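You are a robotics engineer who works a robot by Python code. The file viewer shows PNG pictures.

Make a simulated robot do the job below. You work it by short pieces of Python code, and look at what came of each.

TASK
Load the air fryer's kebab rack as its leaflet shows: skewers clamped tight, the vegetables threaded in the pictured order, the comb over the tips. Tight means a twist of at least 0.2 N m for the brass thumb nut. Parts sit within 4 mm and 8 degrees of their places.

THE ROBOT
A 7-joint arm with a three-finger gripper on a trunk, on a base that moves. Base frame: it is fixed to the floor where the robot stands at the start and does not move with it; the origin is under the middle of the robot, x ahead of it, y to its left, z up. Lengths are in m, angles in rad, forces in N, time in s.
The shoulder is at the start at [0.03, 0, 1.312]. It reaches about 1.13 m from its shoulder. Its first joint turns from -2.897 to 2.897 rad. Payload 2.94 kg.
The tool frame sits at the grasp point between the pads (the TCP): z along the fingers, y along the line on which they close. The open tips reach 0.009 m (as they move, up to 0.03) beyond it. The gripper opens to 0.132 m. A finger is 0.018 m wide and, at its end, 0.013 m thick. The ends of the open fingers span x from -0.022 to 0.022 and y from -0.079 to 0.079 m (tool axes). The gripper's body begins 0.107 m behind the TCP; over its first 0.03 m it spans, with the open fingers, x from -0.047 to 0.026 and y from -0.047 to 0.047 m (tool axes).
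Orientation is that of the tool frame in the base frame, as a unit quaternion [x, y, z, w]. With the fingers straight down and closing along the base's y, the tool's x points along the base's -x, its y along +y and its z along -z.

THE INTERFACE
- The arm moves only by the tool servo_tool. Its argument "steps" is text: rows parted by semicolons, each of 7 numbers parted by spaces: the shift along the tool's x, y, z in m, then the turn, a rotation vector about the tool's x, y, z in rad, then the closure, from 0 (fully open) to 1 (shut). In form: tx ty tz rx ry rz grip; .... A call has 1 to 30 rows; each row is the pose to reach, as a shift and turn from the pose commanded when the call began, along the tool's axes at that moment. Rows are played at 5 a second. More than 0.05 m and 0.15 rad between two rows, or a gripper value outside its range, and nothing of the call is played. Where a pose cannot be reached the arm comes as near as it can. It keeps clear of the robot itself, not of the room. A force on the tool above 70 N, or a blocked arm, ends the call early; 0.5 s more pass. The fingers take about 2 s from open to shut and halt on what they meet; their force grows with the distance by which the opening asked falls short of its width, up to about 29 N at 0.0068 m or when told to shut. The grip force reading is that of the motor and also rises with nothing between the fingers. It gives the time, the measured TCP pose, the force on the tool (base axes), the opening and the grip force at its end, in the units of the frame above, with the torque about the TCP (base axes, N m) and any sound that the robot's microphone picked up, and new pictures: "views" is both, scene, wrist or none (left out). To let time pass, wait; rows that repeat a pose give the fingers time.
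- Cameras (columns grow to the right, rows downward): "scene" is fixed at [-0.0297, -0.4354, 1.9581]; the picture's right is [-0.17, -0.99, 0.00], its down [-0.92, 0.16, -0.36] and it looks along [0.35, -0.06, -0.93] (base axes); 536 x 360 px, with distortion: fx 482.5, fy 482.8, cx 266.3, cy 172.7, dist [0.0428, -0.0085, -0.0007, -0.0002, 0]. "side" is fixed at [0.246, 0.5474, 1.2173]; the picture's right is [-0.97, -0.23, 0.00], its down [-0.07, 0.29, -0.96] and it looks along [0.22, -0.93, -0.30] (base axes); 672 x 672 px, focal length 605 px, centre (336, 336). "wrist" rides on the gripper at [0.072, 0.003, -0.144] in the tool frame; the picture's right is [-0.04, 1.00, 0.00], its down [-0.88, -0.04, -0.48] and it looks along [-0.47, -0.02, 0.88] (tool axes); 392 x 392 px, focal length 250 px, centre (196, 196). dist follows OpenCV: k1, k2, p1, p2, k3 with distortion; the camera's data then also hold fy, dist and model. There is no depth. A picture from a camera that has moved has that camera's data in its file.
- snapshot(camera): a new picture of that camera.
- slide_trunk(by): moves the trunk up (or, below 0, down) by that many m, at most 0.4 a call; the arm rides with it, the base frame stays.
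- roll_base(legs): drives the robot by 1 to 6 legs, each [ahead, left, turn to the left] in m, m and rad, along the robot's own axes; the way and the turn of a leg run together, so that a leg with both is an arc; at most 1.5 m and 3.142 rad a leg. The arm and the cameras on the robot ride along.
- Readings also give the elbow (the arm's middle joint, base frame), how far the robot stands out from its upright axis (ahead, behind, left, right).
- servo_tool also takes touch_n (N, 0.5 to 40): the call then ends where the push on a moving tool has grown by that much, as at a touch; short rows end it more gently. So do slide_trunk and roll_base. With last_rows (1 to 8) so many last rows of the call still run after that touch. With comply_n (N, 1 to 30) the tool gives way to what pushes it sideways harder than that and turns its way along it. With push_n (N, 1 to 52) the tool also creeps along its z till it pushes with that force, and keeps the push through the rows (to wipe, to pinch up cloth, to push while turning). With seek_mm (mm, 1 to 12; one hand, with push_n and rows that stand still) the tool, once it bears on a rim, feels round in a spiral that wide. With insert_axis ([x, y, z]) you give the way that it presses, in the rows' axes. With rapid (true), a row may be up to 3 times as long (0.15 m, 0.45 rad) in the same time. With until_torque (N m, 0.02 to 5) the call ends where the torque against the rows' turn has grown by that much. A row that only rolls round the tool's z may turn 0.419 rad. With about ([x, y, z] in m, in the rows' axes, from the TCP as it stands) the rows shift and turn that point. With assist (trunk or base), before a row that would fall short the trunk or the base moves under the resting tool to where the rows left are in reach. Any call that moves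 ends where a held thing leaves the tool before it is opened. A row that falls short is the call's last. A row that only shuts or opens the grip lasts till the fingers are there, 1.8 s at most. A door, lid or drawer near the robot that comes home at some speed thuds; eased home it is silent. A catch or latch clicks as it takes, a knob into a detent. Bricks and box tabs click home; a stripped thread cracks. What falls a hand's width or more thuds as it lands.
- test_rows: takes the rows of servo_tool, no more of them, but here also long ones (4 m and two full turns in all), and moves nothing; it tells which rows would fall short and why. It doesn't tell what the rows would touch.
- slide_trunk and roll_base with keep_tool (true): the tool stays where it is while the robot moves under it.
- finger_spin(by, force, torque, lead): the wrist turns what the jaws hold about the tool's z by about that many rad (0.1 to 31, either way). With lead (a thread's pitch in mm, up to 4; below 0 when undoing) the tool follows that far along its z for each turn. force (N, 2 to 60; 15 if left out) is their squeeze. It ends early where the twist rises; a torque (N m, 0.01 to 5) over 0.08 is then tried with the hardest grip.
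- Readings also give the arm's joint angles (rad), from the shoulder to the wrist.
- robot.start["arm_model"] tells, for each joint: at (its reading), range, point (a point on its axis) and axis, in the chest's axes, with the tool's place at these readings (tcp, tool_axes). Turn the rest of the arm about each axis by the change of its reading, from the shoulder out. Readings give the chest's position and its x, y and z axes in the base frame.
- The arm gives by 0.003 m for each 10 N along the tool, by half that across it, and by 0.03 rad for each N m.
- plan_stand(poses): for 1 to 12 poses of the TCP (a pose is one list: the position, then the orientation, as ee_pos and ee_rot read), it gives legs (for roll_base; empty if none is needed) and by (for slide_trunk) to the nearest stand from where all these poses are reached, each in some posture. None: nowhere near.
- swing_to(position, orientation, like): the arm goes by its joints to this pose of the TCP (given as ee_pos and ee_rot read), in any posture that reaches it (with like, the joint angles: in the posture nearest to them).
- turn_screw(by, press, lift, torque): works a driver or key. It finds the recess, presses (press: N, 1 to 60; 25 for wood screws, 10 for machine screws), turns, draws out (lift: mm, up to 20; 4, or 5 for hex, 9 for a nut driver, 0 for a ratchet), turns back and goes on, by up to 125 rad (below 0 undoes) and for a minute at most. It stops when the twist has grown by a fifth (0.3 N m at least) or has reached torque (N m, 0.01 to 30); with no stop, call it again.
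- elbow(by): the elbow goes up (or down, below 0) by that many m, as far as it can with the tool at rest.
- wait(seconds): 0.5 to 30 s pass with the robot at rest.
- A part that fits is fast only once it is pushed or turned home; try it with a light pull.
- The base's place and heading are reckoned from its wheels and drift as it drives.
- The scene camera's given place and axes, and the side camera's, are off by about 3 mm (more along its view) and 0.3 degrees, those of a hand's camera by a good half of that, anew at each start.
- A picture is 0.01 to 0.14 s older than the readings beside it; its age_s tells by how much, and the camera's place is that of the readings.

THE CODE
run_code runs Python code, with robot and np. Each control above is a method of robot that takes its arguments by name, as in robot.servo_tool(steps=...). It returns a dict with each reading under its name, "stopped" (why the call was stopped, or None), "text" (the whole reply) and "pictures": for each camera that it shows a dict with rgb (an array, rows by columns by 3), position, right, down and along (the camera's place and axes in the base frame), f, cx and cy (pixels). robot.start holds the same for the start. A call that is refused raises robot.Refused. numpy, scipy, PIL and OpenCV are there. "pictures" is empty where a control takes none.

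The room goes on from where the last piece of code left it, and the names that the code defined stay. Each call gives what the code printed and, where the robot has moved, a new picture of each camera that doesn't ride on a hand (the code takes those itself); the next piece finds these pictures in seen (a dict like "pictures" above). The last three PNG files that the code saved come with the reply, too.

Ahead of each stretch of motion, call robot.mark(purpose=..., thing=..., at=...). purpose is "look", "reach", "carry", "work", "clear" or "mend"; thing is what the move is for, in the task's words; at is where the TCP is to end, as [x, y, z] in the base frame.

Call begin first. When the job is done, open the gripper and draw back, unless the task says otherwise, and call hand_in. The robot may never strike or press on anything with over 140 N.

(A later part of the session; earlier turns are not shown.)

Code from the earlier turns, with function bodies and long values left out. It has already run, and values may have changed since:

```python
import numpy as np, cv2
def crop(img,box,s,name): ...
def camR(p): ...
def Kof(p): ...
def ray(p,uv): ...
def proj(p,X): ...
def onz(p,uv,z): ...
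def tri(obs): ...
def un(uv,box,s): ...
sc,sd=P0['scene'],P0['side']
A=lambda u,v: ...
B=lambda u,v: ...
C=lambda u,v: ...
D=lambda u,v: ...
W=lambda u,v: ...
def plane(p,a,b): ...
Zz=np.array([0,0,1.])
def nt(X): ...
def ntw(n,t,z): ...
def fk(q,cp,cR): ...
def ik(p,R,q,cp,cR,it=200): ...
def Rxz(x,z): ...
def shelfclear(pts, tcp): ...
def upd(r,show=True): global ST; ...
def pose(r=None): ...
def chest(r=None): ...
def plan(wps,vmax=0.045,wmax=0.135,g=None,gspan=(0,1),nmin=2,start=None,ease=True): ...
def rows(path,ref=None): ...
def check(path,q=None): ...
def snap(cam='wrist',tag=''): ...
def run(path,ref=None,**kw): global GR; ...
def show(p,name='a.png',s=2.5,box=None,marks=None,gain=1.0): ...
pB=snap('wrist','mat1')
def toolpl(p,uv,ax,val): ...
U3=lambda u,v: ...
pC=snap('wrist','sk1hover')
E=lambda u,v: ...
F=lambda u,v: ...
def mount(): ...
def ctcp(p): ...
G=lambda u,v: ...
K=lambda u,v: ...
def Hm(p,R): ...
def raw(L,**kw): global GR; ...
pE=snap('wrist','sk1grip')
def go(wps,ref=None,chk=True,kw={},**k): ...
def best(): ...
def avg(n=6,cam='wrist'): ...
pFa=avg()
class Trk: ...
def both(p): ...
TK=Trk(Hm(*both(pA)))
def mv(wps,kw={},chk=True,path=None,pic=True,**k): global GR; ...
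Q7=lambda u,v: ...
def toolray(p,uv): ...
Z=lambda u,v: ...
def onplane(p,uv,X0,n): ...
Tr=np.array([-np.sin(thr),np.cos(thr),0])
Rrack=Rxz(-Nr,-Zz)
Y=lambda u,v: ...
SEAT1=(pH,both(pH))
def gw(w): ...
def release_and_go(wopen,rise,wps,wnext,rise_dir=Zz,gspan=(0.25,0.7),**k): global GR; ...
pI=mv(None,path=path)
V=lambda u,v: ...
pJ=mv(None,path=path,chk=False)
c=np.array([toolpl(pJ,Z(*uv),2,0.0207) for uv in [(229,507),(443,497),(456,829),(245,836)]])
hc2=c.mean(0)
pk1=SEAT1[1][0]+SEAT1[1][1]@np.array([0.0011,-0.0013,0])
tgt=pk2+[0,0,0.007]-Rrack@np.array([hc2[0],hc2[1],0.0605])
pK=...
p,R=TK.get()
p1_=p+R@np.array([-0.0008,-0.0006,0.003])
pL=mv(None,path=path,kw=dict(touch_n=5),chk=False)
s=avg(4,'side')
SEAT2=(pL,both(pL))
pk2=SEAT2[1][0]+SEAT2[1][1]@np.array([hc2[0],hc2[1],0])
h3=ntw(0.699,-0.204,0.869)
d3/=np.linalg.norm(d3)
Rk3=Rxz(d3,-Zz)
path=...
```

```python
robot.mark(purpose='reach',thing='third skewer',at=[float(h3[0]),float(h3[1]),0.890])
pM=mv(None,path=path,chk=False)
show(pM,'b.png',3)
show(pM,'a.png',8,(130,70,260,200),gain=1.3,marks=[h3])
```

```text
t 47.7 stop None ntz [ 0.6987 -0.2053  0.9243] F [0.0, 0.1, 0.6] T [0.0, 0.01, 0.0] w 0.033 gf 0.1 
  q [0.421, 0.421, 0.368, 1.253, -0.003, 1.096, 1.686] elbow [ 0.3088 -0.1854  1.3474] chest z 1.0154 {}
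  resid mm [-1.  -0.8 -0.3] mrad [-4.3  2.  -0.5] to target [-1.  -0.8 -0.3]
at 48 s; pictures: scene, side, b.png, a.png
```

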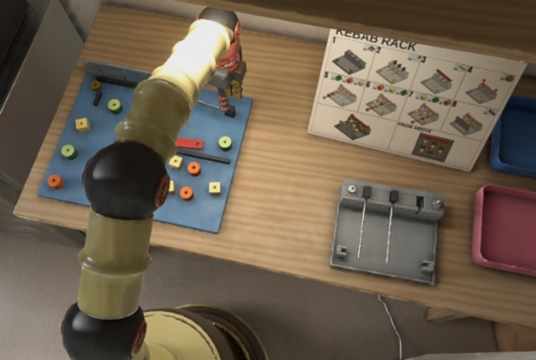

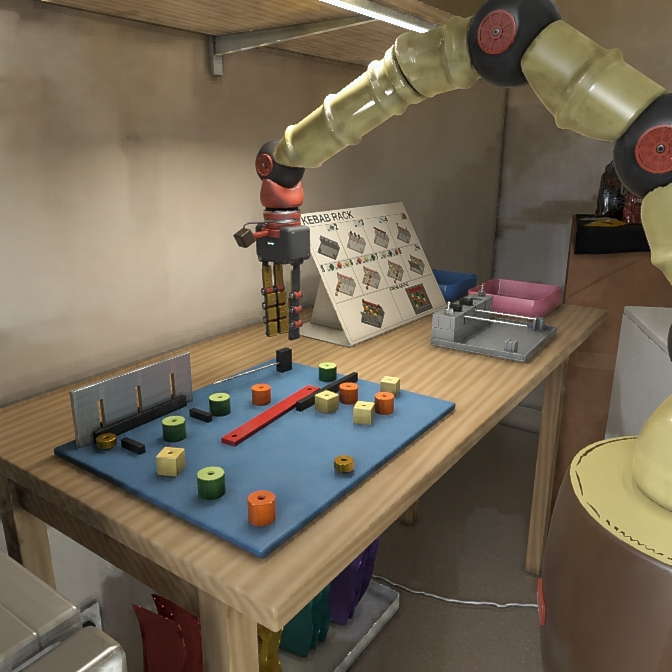

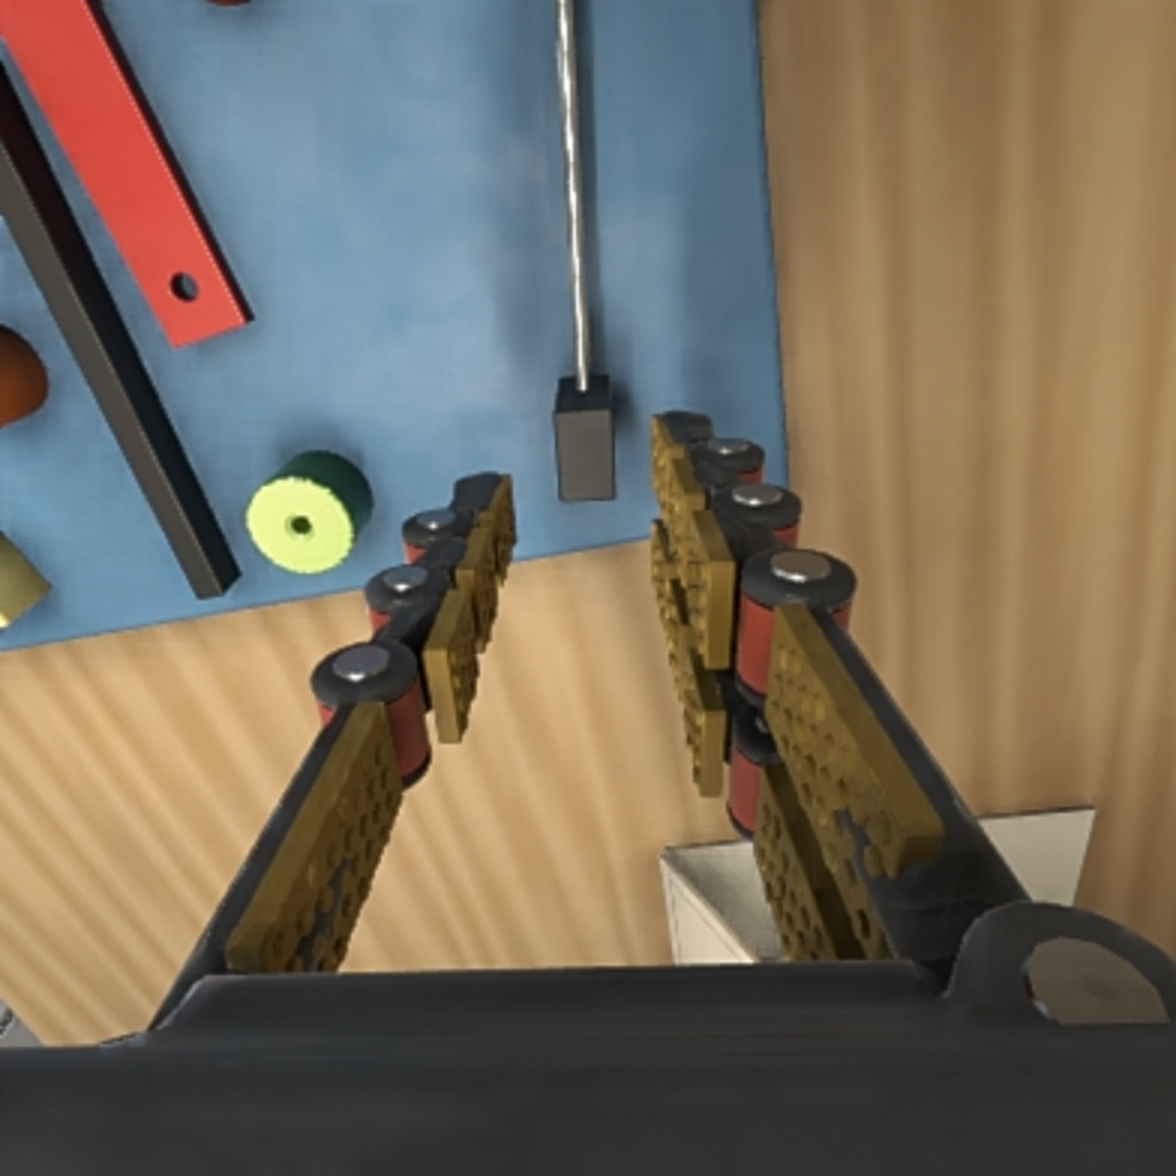

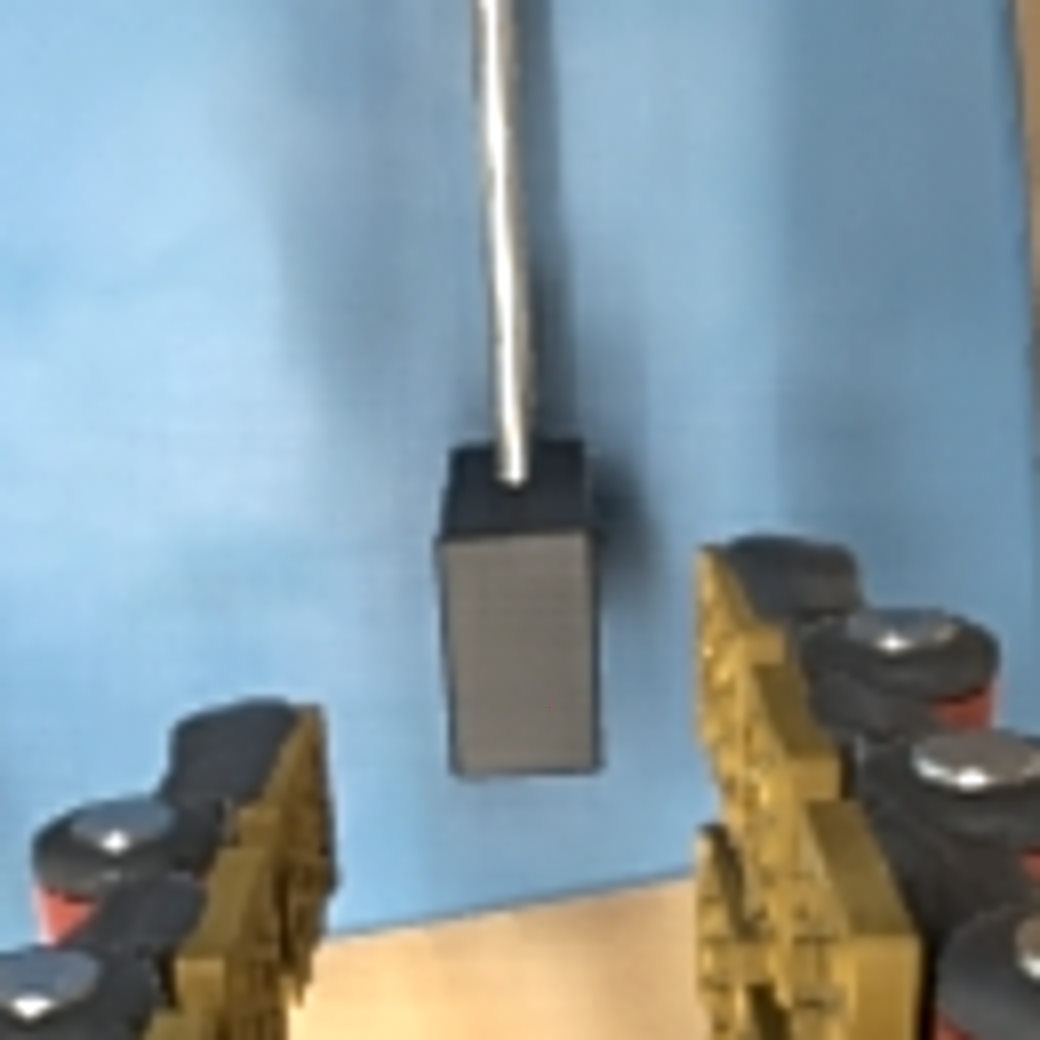

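```python
V=lambda u,v:un((u,v),(130,70),8)
tpz=both(pM)[0][2]
c=np.array([toolpl(pM,V(*uv),2,tpz-0.869) for uv in [(441,541),(591,532),(602,770),(452,775)]]);print(c.mean(0),np.linalg.norm(c-np.roll(c,1,0),axis=1))
a=toolpl(pM,V(514,485),2,tpz-0.8485);b=toolpl(pM,U3(565,2),2,tpz-0.8485);print(a,b,np.arctan2(b[1]-a[1],b[0]-a[0]))
p,R=TK.get()
off=c.mean(0)-np.array([0.0011,-0.0013,0.0205]);print(off)
pg=p+R@off
path=plan([(pg,R)],start=(p,R),vmax=0.012,g=gw(0.026))+[(pg,R,1.0)]
pN=mv(None,path=path,chk=False)
show(pN,'a.png',10,(160,110,230,210),gain=1.5)
```

```text
[ 0.0063 -0.0009  0.0557] [0.0251 0.0151 0.0254 0.0159]
[ 0.0192 -0.0013  0.0762] [ 0.1098 -0.0011  0.0762] 0.0022525769620772326
[0.0052 0.0004 0.0352]
t 49.7 stop None ntz [ 0.6997 -0.1989  0.8897] F [-0.1, -0.6, 2.7] T [0.0, -0.03, 0.0] w 0.016 gf 27.8 
  q [0.414, 0.449, 0.394, 1.257, -0.002, 1.042, 1.693] elbow [ 0.3184 -0.184   1.3375] chest z 1.0154 {}
  resid mm [0.4 0.1 0.8] mrad [-2.1  5.7 -1. ] to target [0.4 0.1 0.8]
at 50 s; pictures: scene, side, a.png
```

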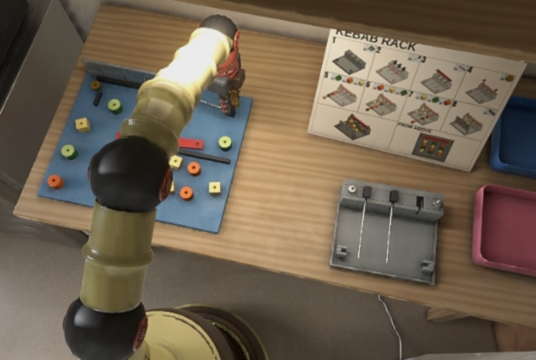

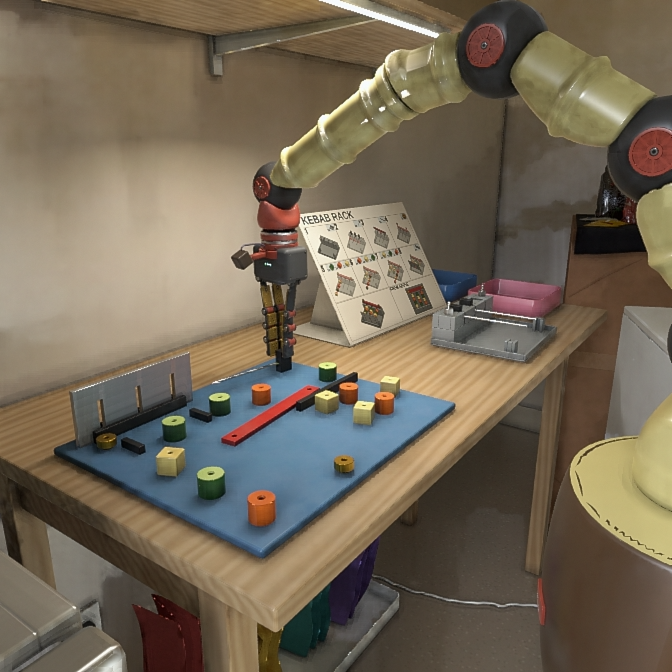

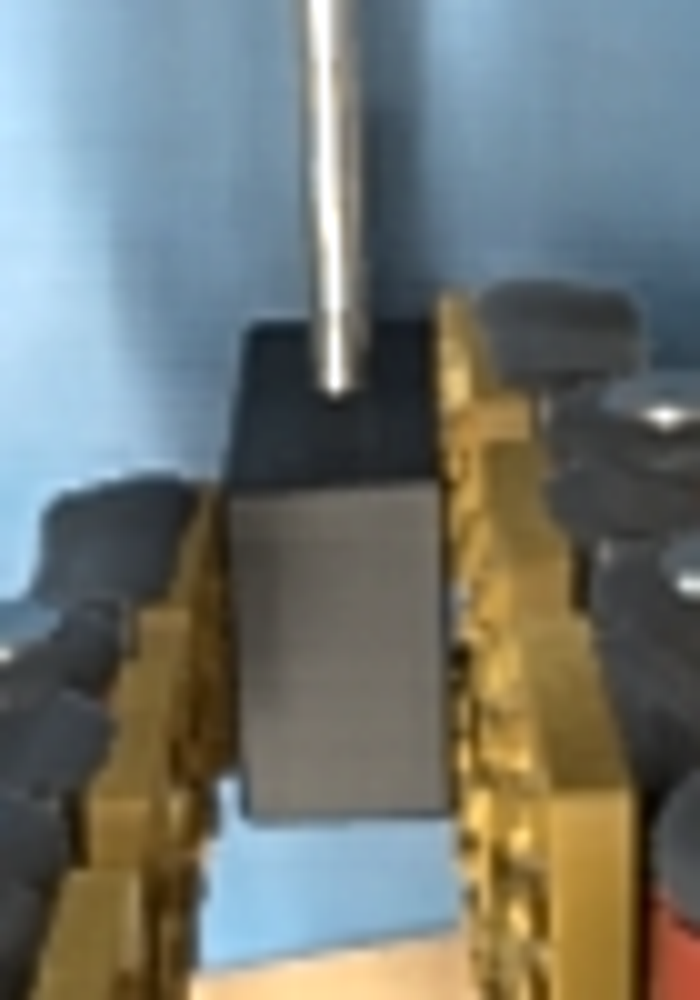

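```python
c=np.array([toolpl(pN,Z(*uv),2,0.0207) for uv in [(229,495),(441,484),(454,815),(245,822)]]);hc3=c.mean(0);print(hc3)
pk3=pk2-0.0622*Tr
tgt=pk3+[0,0,0.007]-Rrack@np.array([hc3[0],hc3[1],0.0605])
p,R=TK.get()
robot.mark(purpose='carry',thing='third skewer',at=(tgt-[0,0,0.036]).tolist())
pO=mv([(p+[0,0,0.05],R),(ntw(0.64,-0.30,0.98),None),(ntw(0.545,-0.52,1.005),None),(ntw(0.536,-0.63,1.0),Rrack),(tgt+[0,0,0.02]+0.004*Tr,Rrack),(tgt,Rrack)])
show(pO,'a.png',9,(135,95,255,205),gain=1.5)
s=avg(4,'side');show(s,'b.png',10,(420,260,540,350))
```

```text
[ 0.0004 -0.0017  0.0207]
rows 18 shelf 0.108 ikerr 0.0 qend [ 1.18  0.61  0.26  1.01  0.01  1.26 -0.83] maxdq [0.06 0.09 0.03 0.09 0.   0.06 0.19]
t 53.8 stop None ntz [ 0.5364 -0.6987  0.9555] F [-0.1, -0.4, -0.5] T [-0.04, 0.01, 0.01] w 0.016 gf 28.5 
  q [1.175, 0.593, 0.265, 1.025, -0.003, 1.253, -0.822] elbow [ 0.2519 -0.4016  1.3151] chest z 1.0147 {}
  resid mm [ 0.4 -2.1  0.8] mrad [-2.2  0.7 -2. ] to target [ 0.4 -2.1  0.8]
at 54 s; pictures: scene, side, a.png, b.png
```

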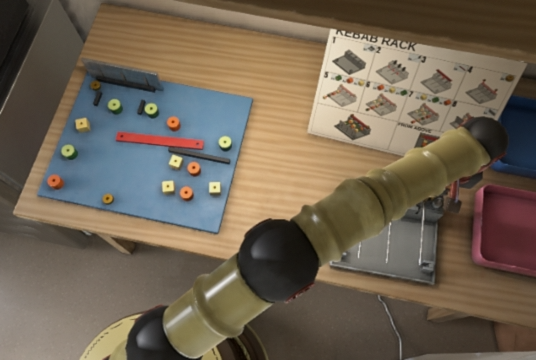

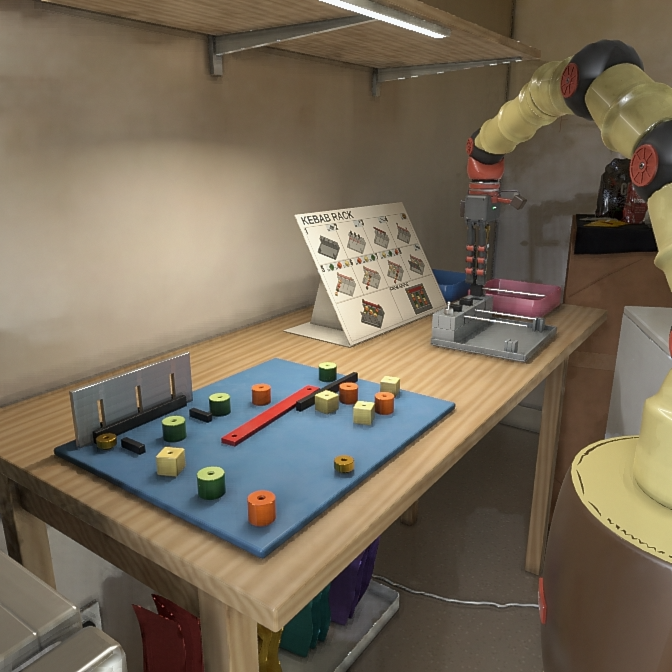

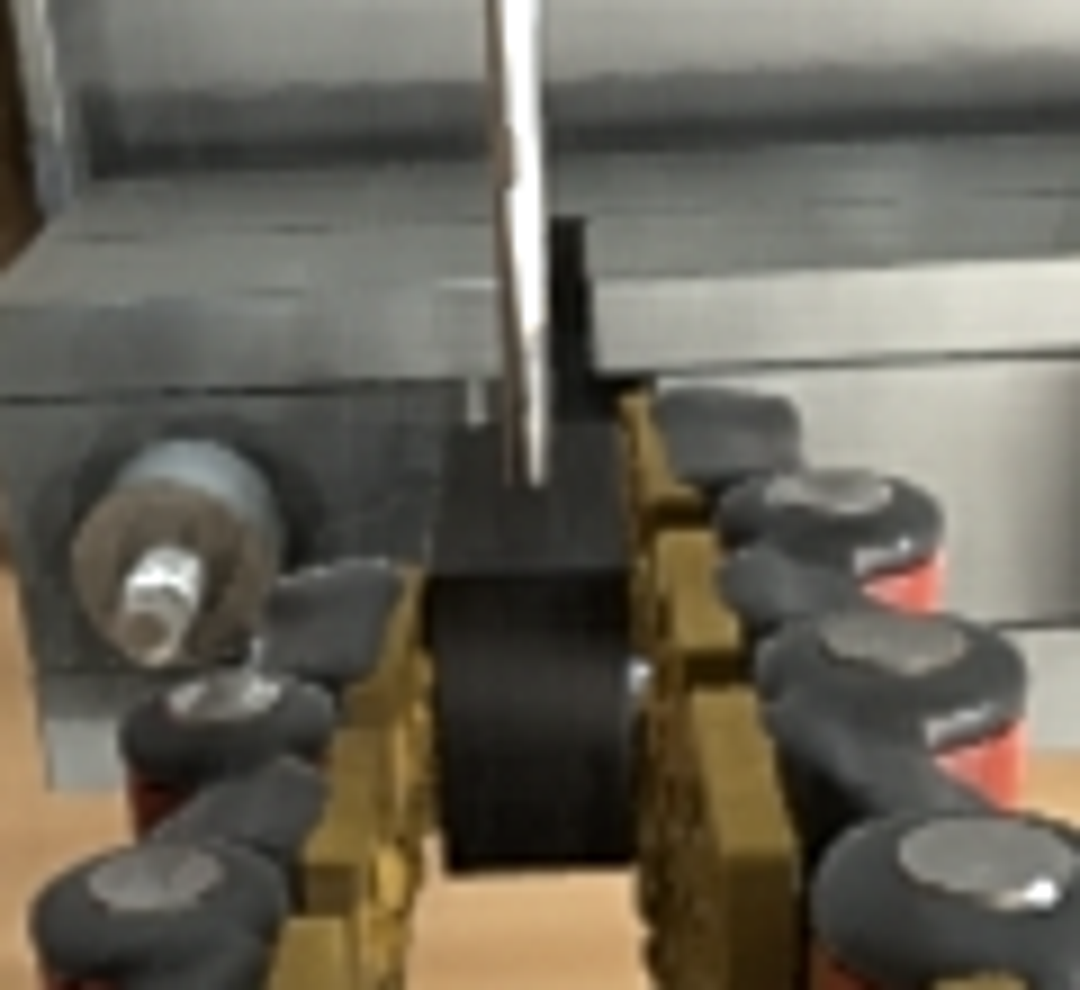

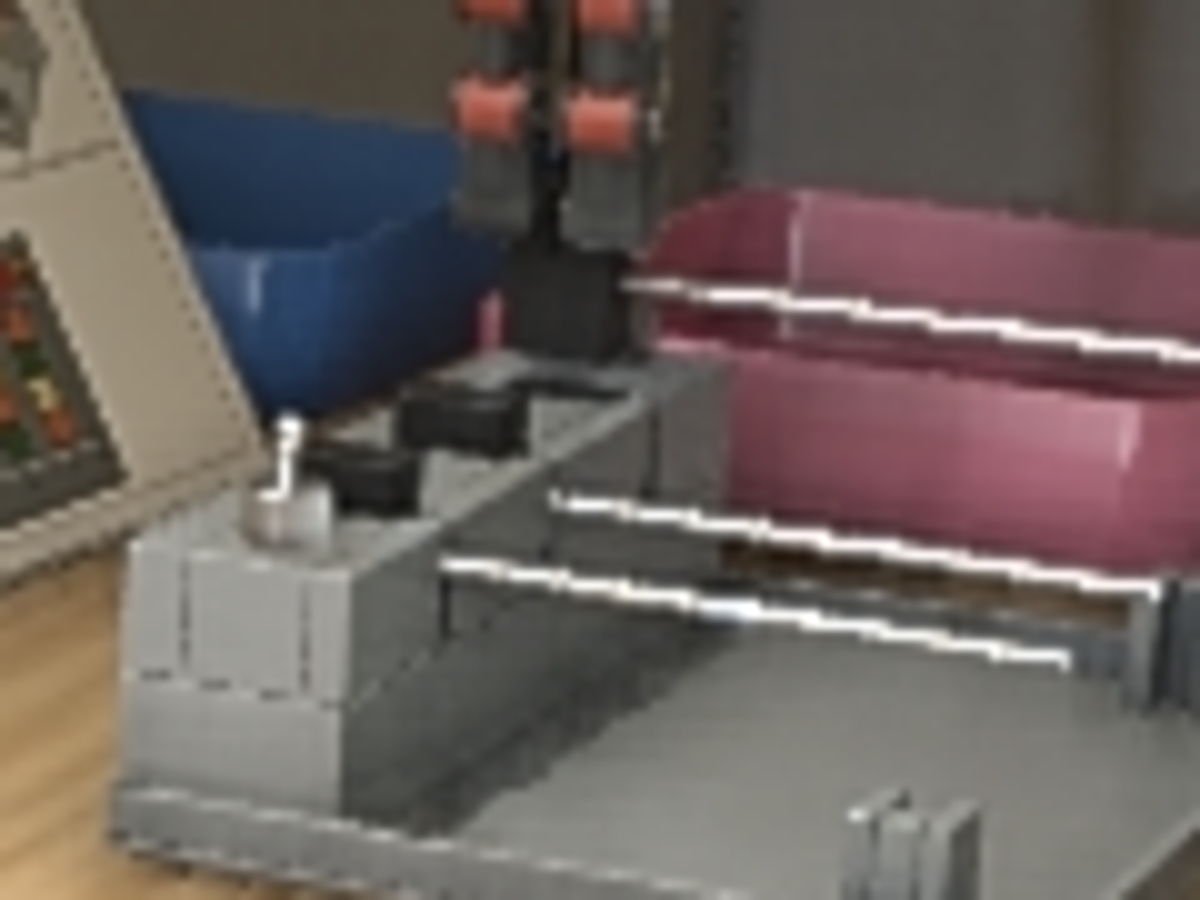

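```python
for nm,uv in dict(f0=(0,402),f1=(420,383),f2=(800,366),f3=(1080,354),b1=(1080,625),b0=(60,672),slotR=(590,283),slotR2=(596,372),edgeL=(478,400)).items():print(nm,toolpl(pO,Y(*uv),2,0.0675))
p,R=TK.get()
p1_=p+R@np.array([0.0024,0.0031,0.003])
path=[(p1_,R,1.0)]+[(p1_+[0,0,-0.005*i],R,1.0) for i in range(1,8)]+[(p1_+[0,0,-0.037],R,1.0)]
pP=mv(None,path=path,kw=dict(touch_n=5),chk=False)
show(pP,'a.png',3,gain=1.3)
s=avg(4,'side');show(s,'b.png',10,(420,260,560,350))
```

```text
f0 [ 0.0158 -0.052   0.0675]
f1 [ 0.0159 -0.0121  0.0675]
f2 [0.016  0.0237 0.0675]
f3 [0.016  0.05   0.0675]
b1 [-0.0111  0.0518  0.0675]
b0 [-0.0118 -0.0504  0.0675]
slotR [0.0245 0.0043 0.0675]
slotR2 [0.0162 0.0046 0.0675]
edgeL [ 0.014  -0.0067  0.0675]
t 55.2 stop stopped in row 4: the force on the tool changed by as much as was asked; the commanded pose now lies on the row's line, as far along as the tool got ntz [ 0.5327 -0.6944  0.9477] F [1.3, -0.4, -0.7] T [-0.04, -0.03, 0.01] w 0.016 gf 29.2 
  q [1.175, 0.578, 0.281, 1.049, -0.002, 1.229, -0.822] elbow [ 0.2498 -0.4021  1.3186] chest z 1.0147 {}
   ["stopped in row 4: the force on the tool changed by as much as was asked; the commanded pose now lies on the row's line, as far along as the tool got"]
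  resid mm [0. 0. 0.] mrad [-0.6  0.6 -2.9] to target [-0.6 -0.1 31.8]
at 55 s; pictures: scene, side, a.png, b.png
```

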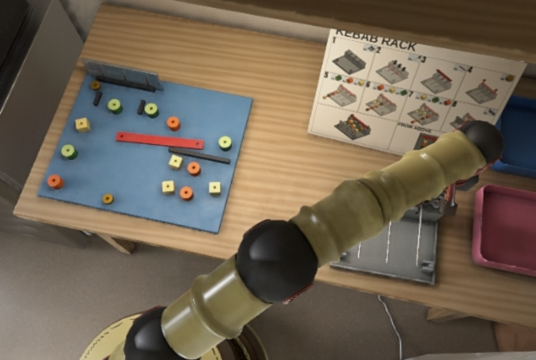

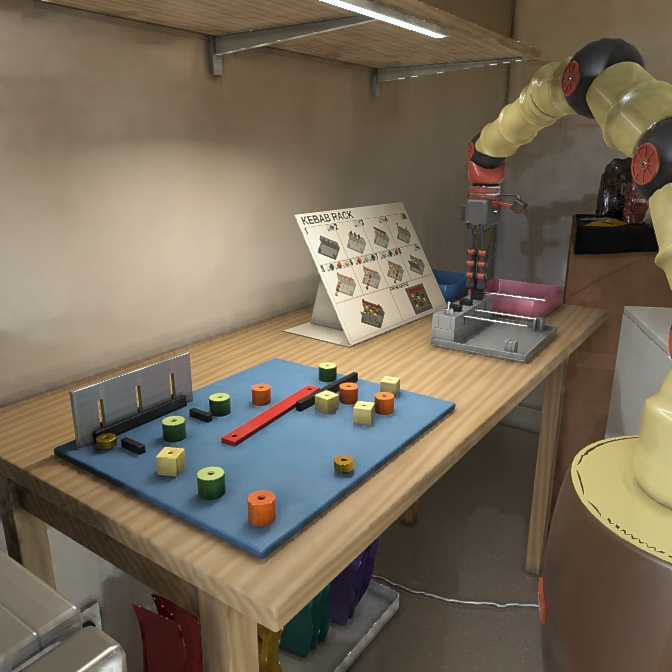

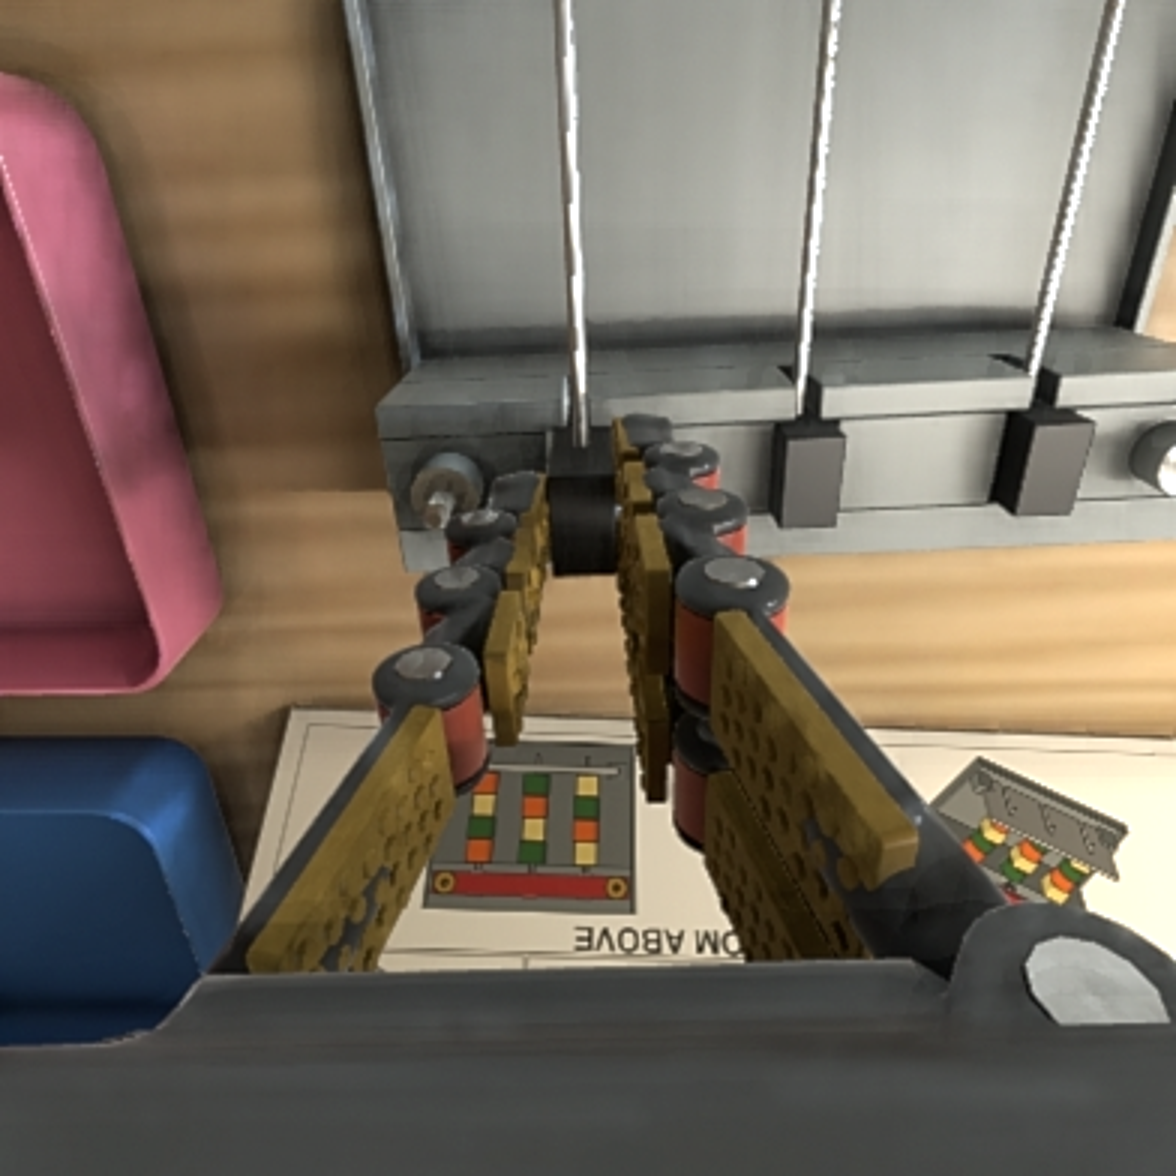

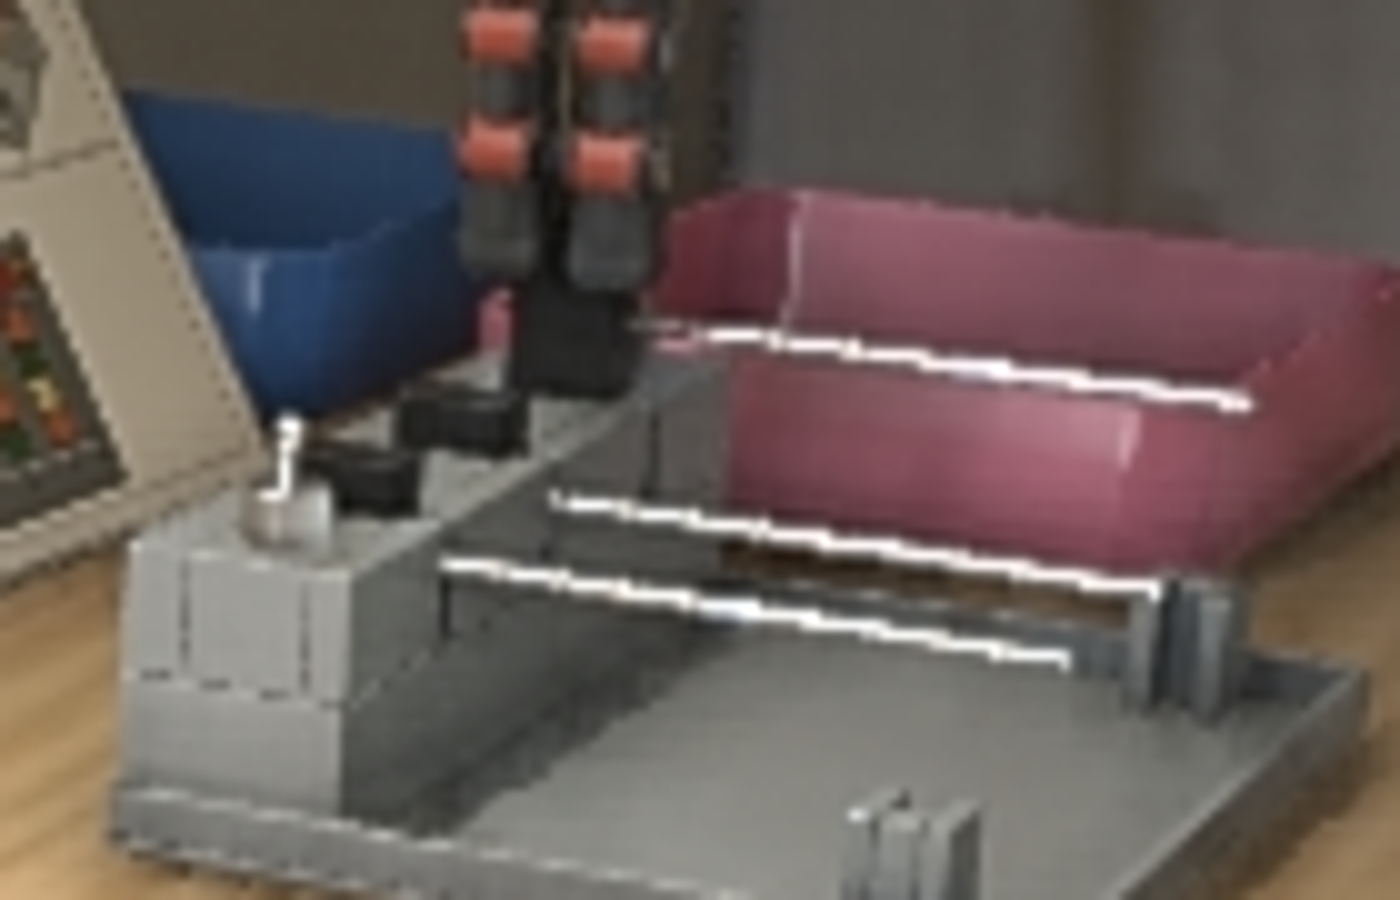

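```python
show(pP,'a.png',14,(160,115,230,200),gain=2.0)
show(pP,'c.png',9,(135,95,255,205),gain=1.5)
```

```text
at 55 s; pictures: a.png, c.png
```

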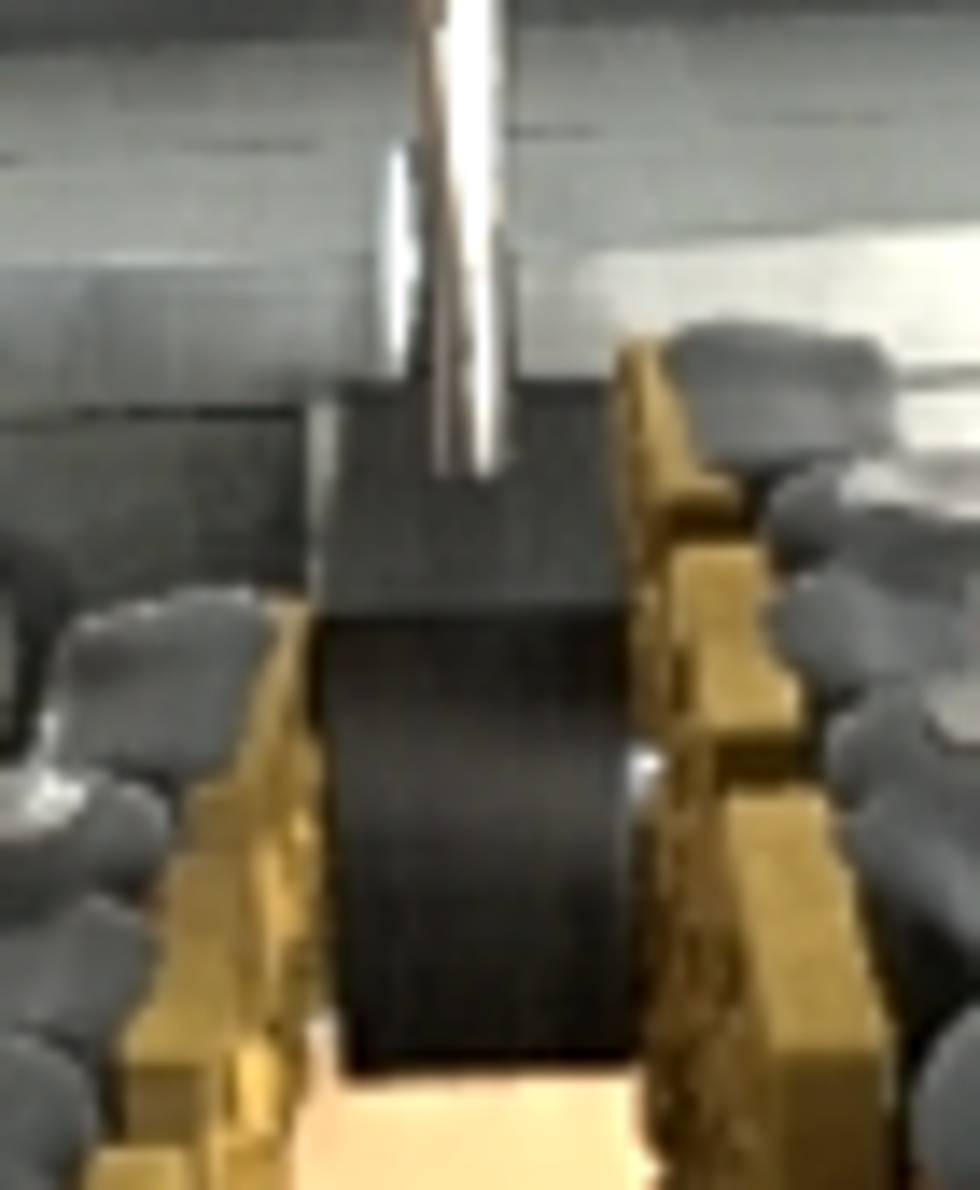

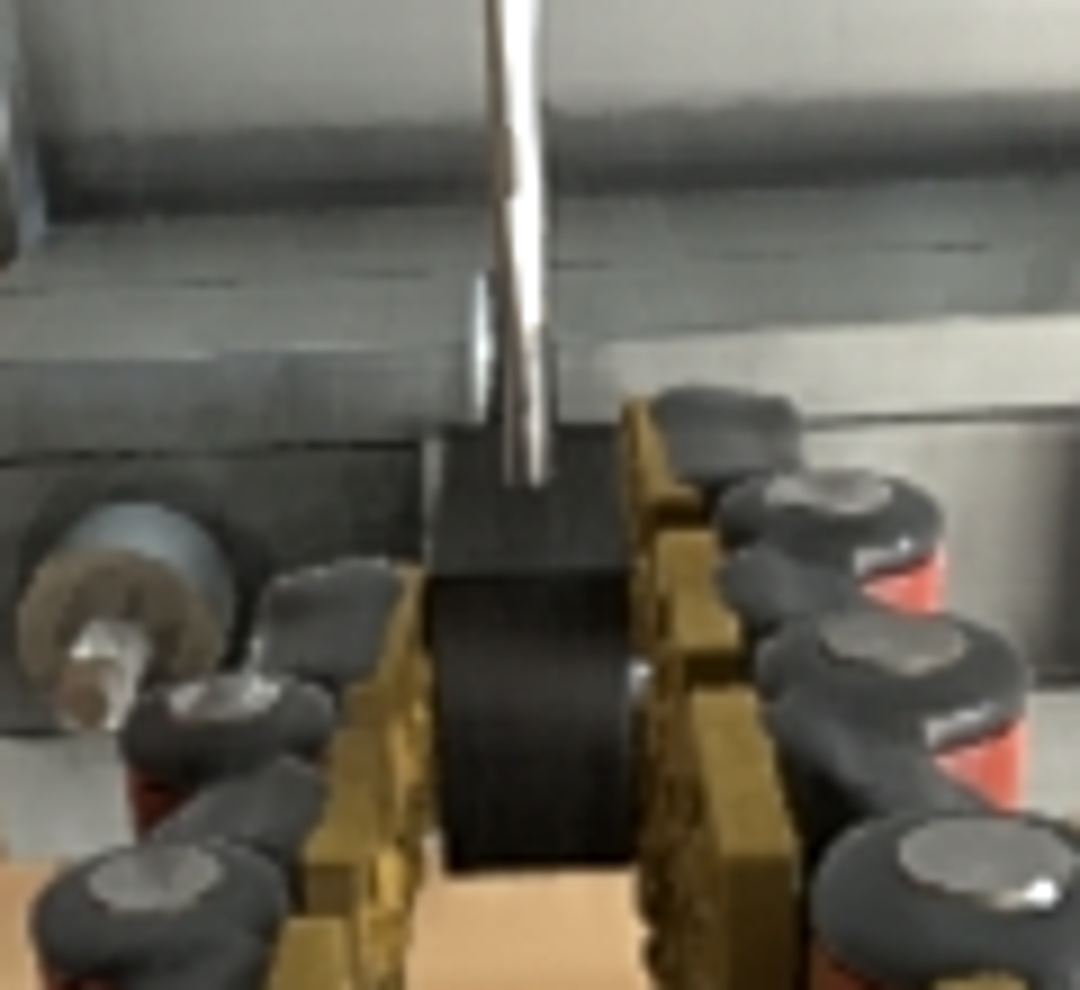

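```python
p,R=TK.get()
p1_=p+R@np.array([-0.0016,-0.0009,-0.0008])
path=[(p1_,R,1.0)]+[(p1_+[0,0,-0.003],R,1.0)]+[(p1_+[0,0,-0.003-0.005*i],R,1.0) for i in range(1,7)]
pP=mv(None,path=path,kw=dict(touch_n=5),chk=False)
show(pP,'a.png',3,gain=1.3)
s=avg(4,'side');show(s,'b.png',10,(420,260,560,350))
```

```text
t 57.5 stop stopped in row 8: the force on the tool changed by as much as was asked; the commanded pose now lies on the row's line, as far along as the tool got ntz [ 0.5337 -0.6956  0.9202] F [-0.3, -1.1, 0.3] T [-0.09, 0.0, 0.03] w 0.016 gf 29.0 
  q [1.173, 0.593, 0.302, 1.059, -0.003, 1.182, -0.819] elbow [ 0.2584 -0.4041  1.3096] chest z 1.0147 {}
   ["stopped in row 8: the force on the tool changed by as much as was asked; the commanded pose now lies on the row's line, as far along as the tool got"]
  resid mm [0. 0. 0.] mrad [-1.8  0.9 -2.4] to target [-0.6 -0.1  4.2]
at 58 s; pictures: scene, side, a.png, b.png
```

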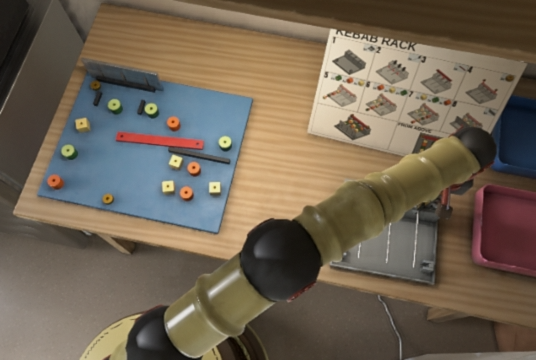

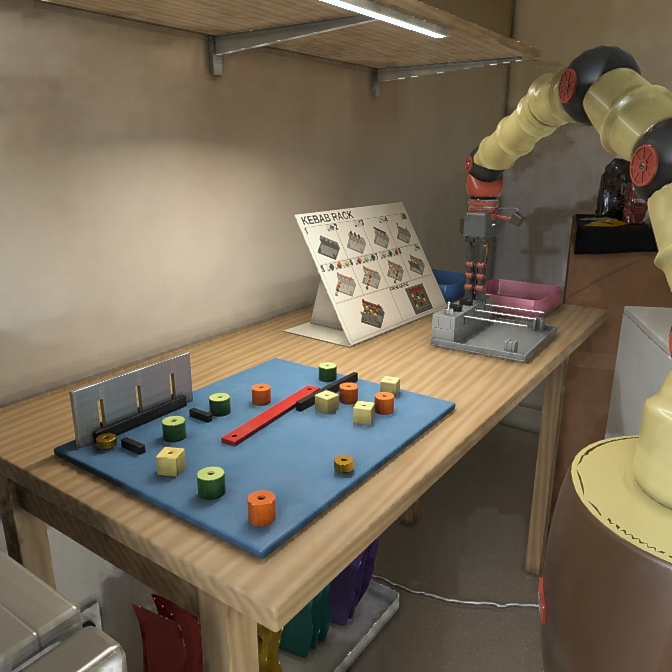

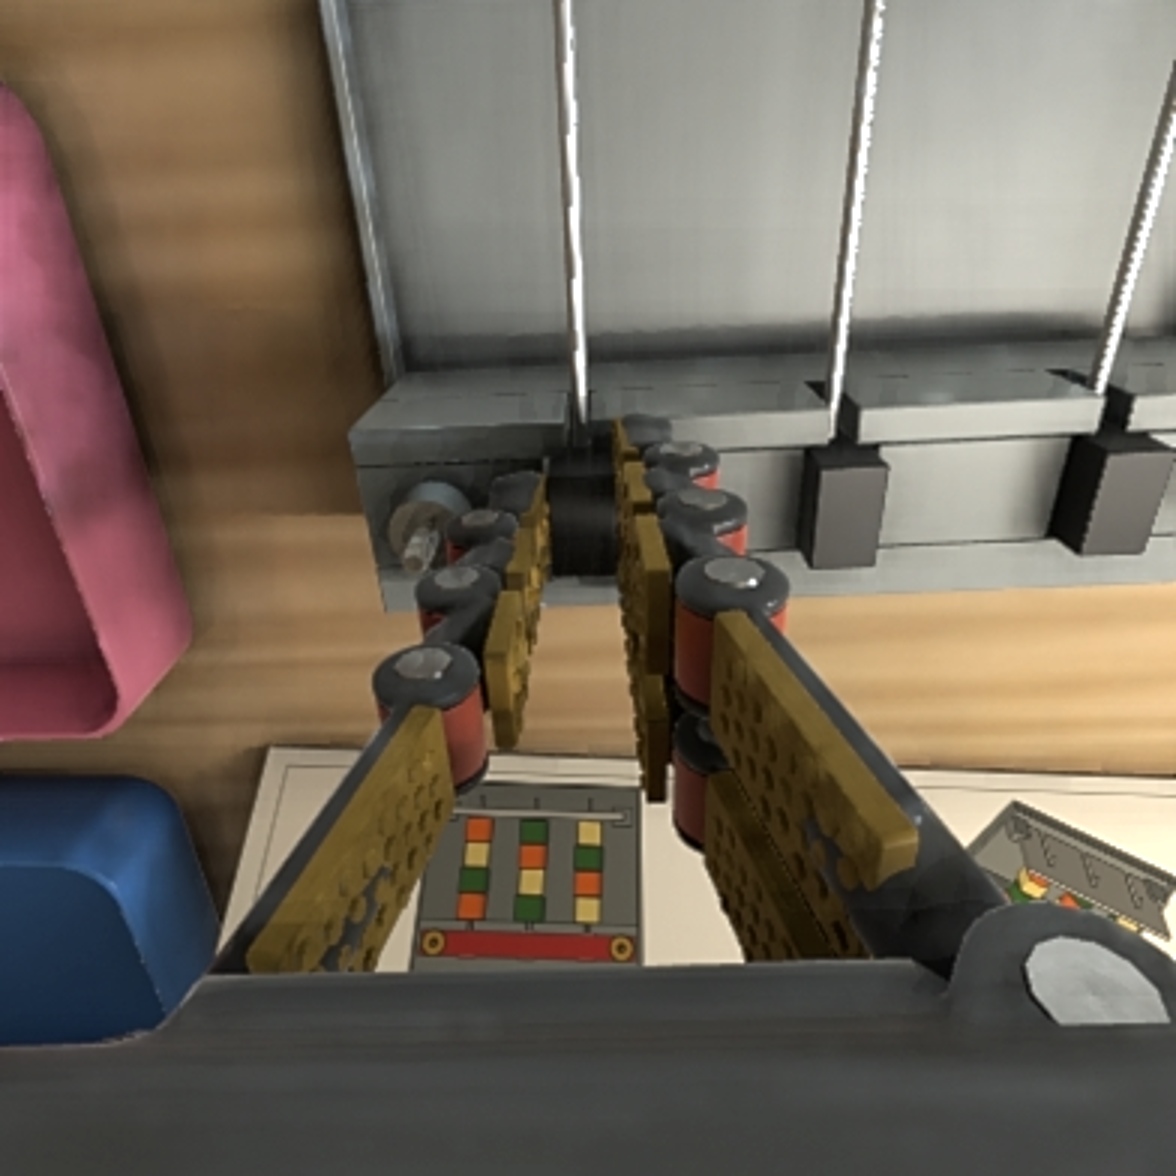

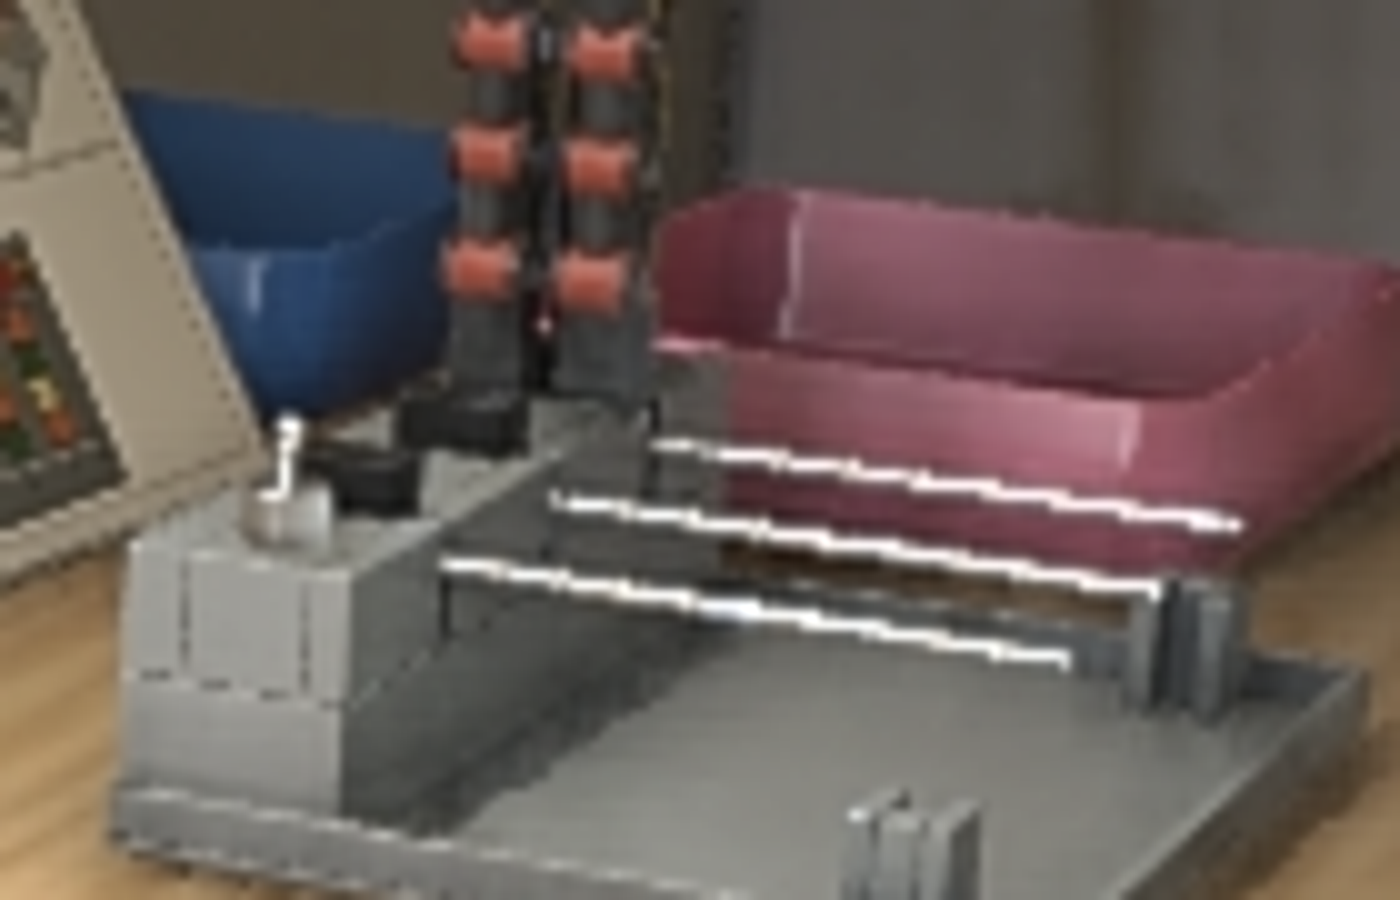

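```python
SEAT3=(pP,both(pP))
pk3=SEAT3[1][0]+SEAT3[1][1]@np.array([hc3[0],hc3[1],0]);pk3[2]=0.887;print(nt(pk3))
oR=[(pB,U3(277,340)),(pM,U3(184,286)),(sd,B(808,177))]
print('holeR',nt(tri(oR[:2])[0]),tri(oR[:2])[1],[nt(onz(p,uv,0.837)) for p,uv in oR])
oL=[(pC,U3(134,217)),(pE,U3(227,346)),(pI,un((136,174),(130,90),8))]
print('holeL',nt(tri(oL)[0]),tri(oL)[1],[nt(onz(p,uv,0.837)) for p,uv in oL])
print('bar width',np.linalg.norm(onz(pI,un((82,331),(130,90),8),0.837)-onz(pI,un((278,270),(130,90),8),0.837)))
print('g_4',nt(tri([(pB,U3(172,136)),(pM,U3(301,525))])[0]),tri([(pB,U3(172,136)),(pM,U3(301,525))])[1])
show(pL,'a.png',12,(25,150,95,210));show(pL,'b.png',12,(305,140,375,200))
```

```text
[ 0.5334 -0.6971  0.887 ]
holeR [ 0.596  -0.1394  0.8419] [0.0043139099646560194, 0.004313909964656018] [array([ 0.5986, -0.143 ,  0.837 ]), array([ 0.5925, -0.1353,  0.837 ]), array([ 0.5974, -0.1416,  0.837 ])]
holeL [0.5769 0.0506 0.8451] [0.0008896531404625562, 0.0012837901210609385, 0.00045163769266391344] [array([0.5803, 0.0512, 0.837 ]), array([0.5819, 0.0523, 0.837 ]), array([0.5782, 0.0519, 0.837 ])]
bar width 0.023521547583124258
g_4 [ 0.608  -0.2095  0.8583] [0.00426216361684038, 0.004262163616840251]
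at 58 s; pictures: a.png, b.png
```

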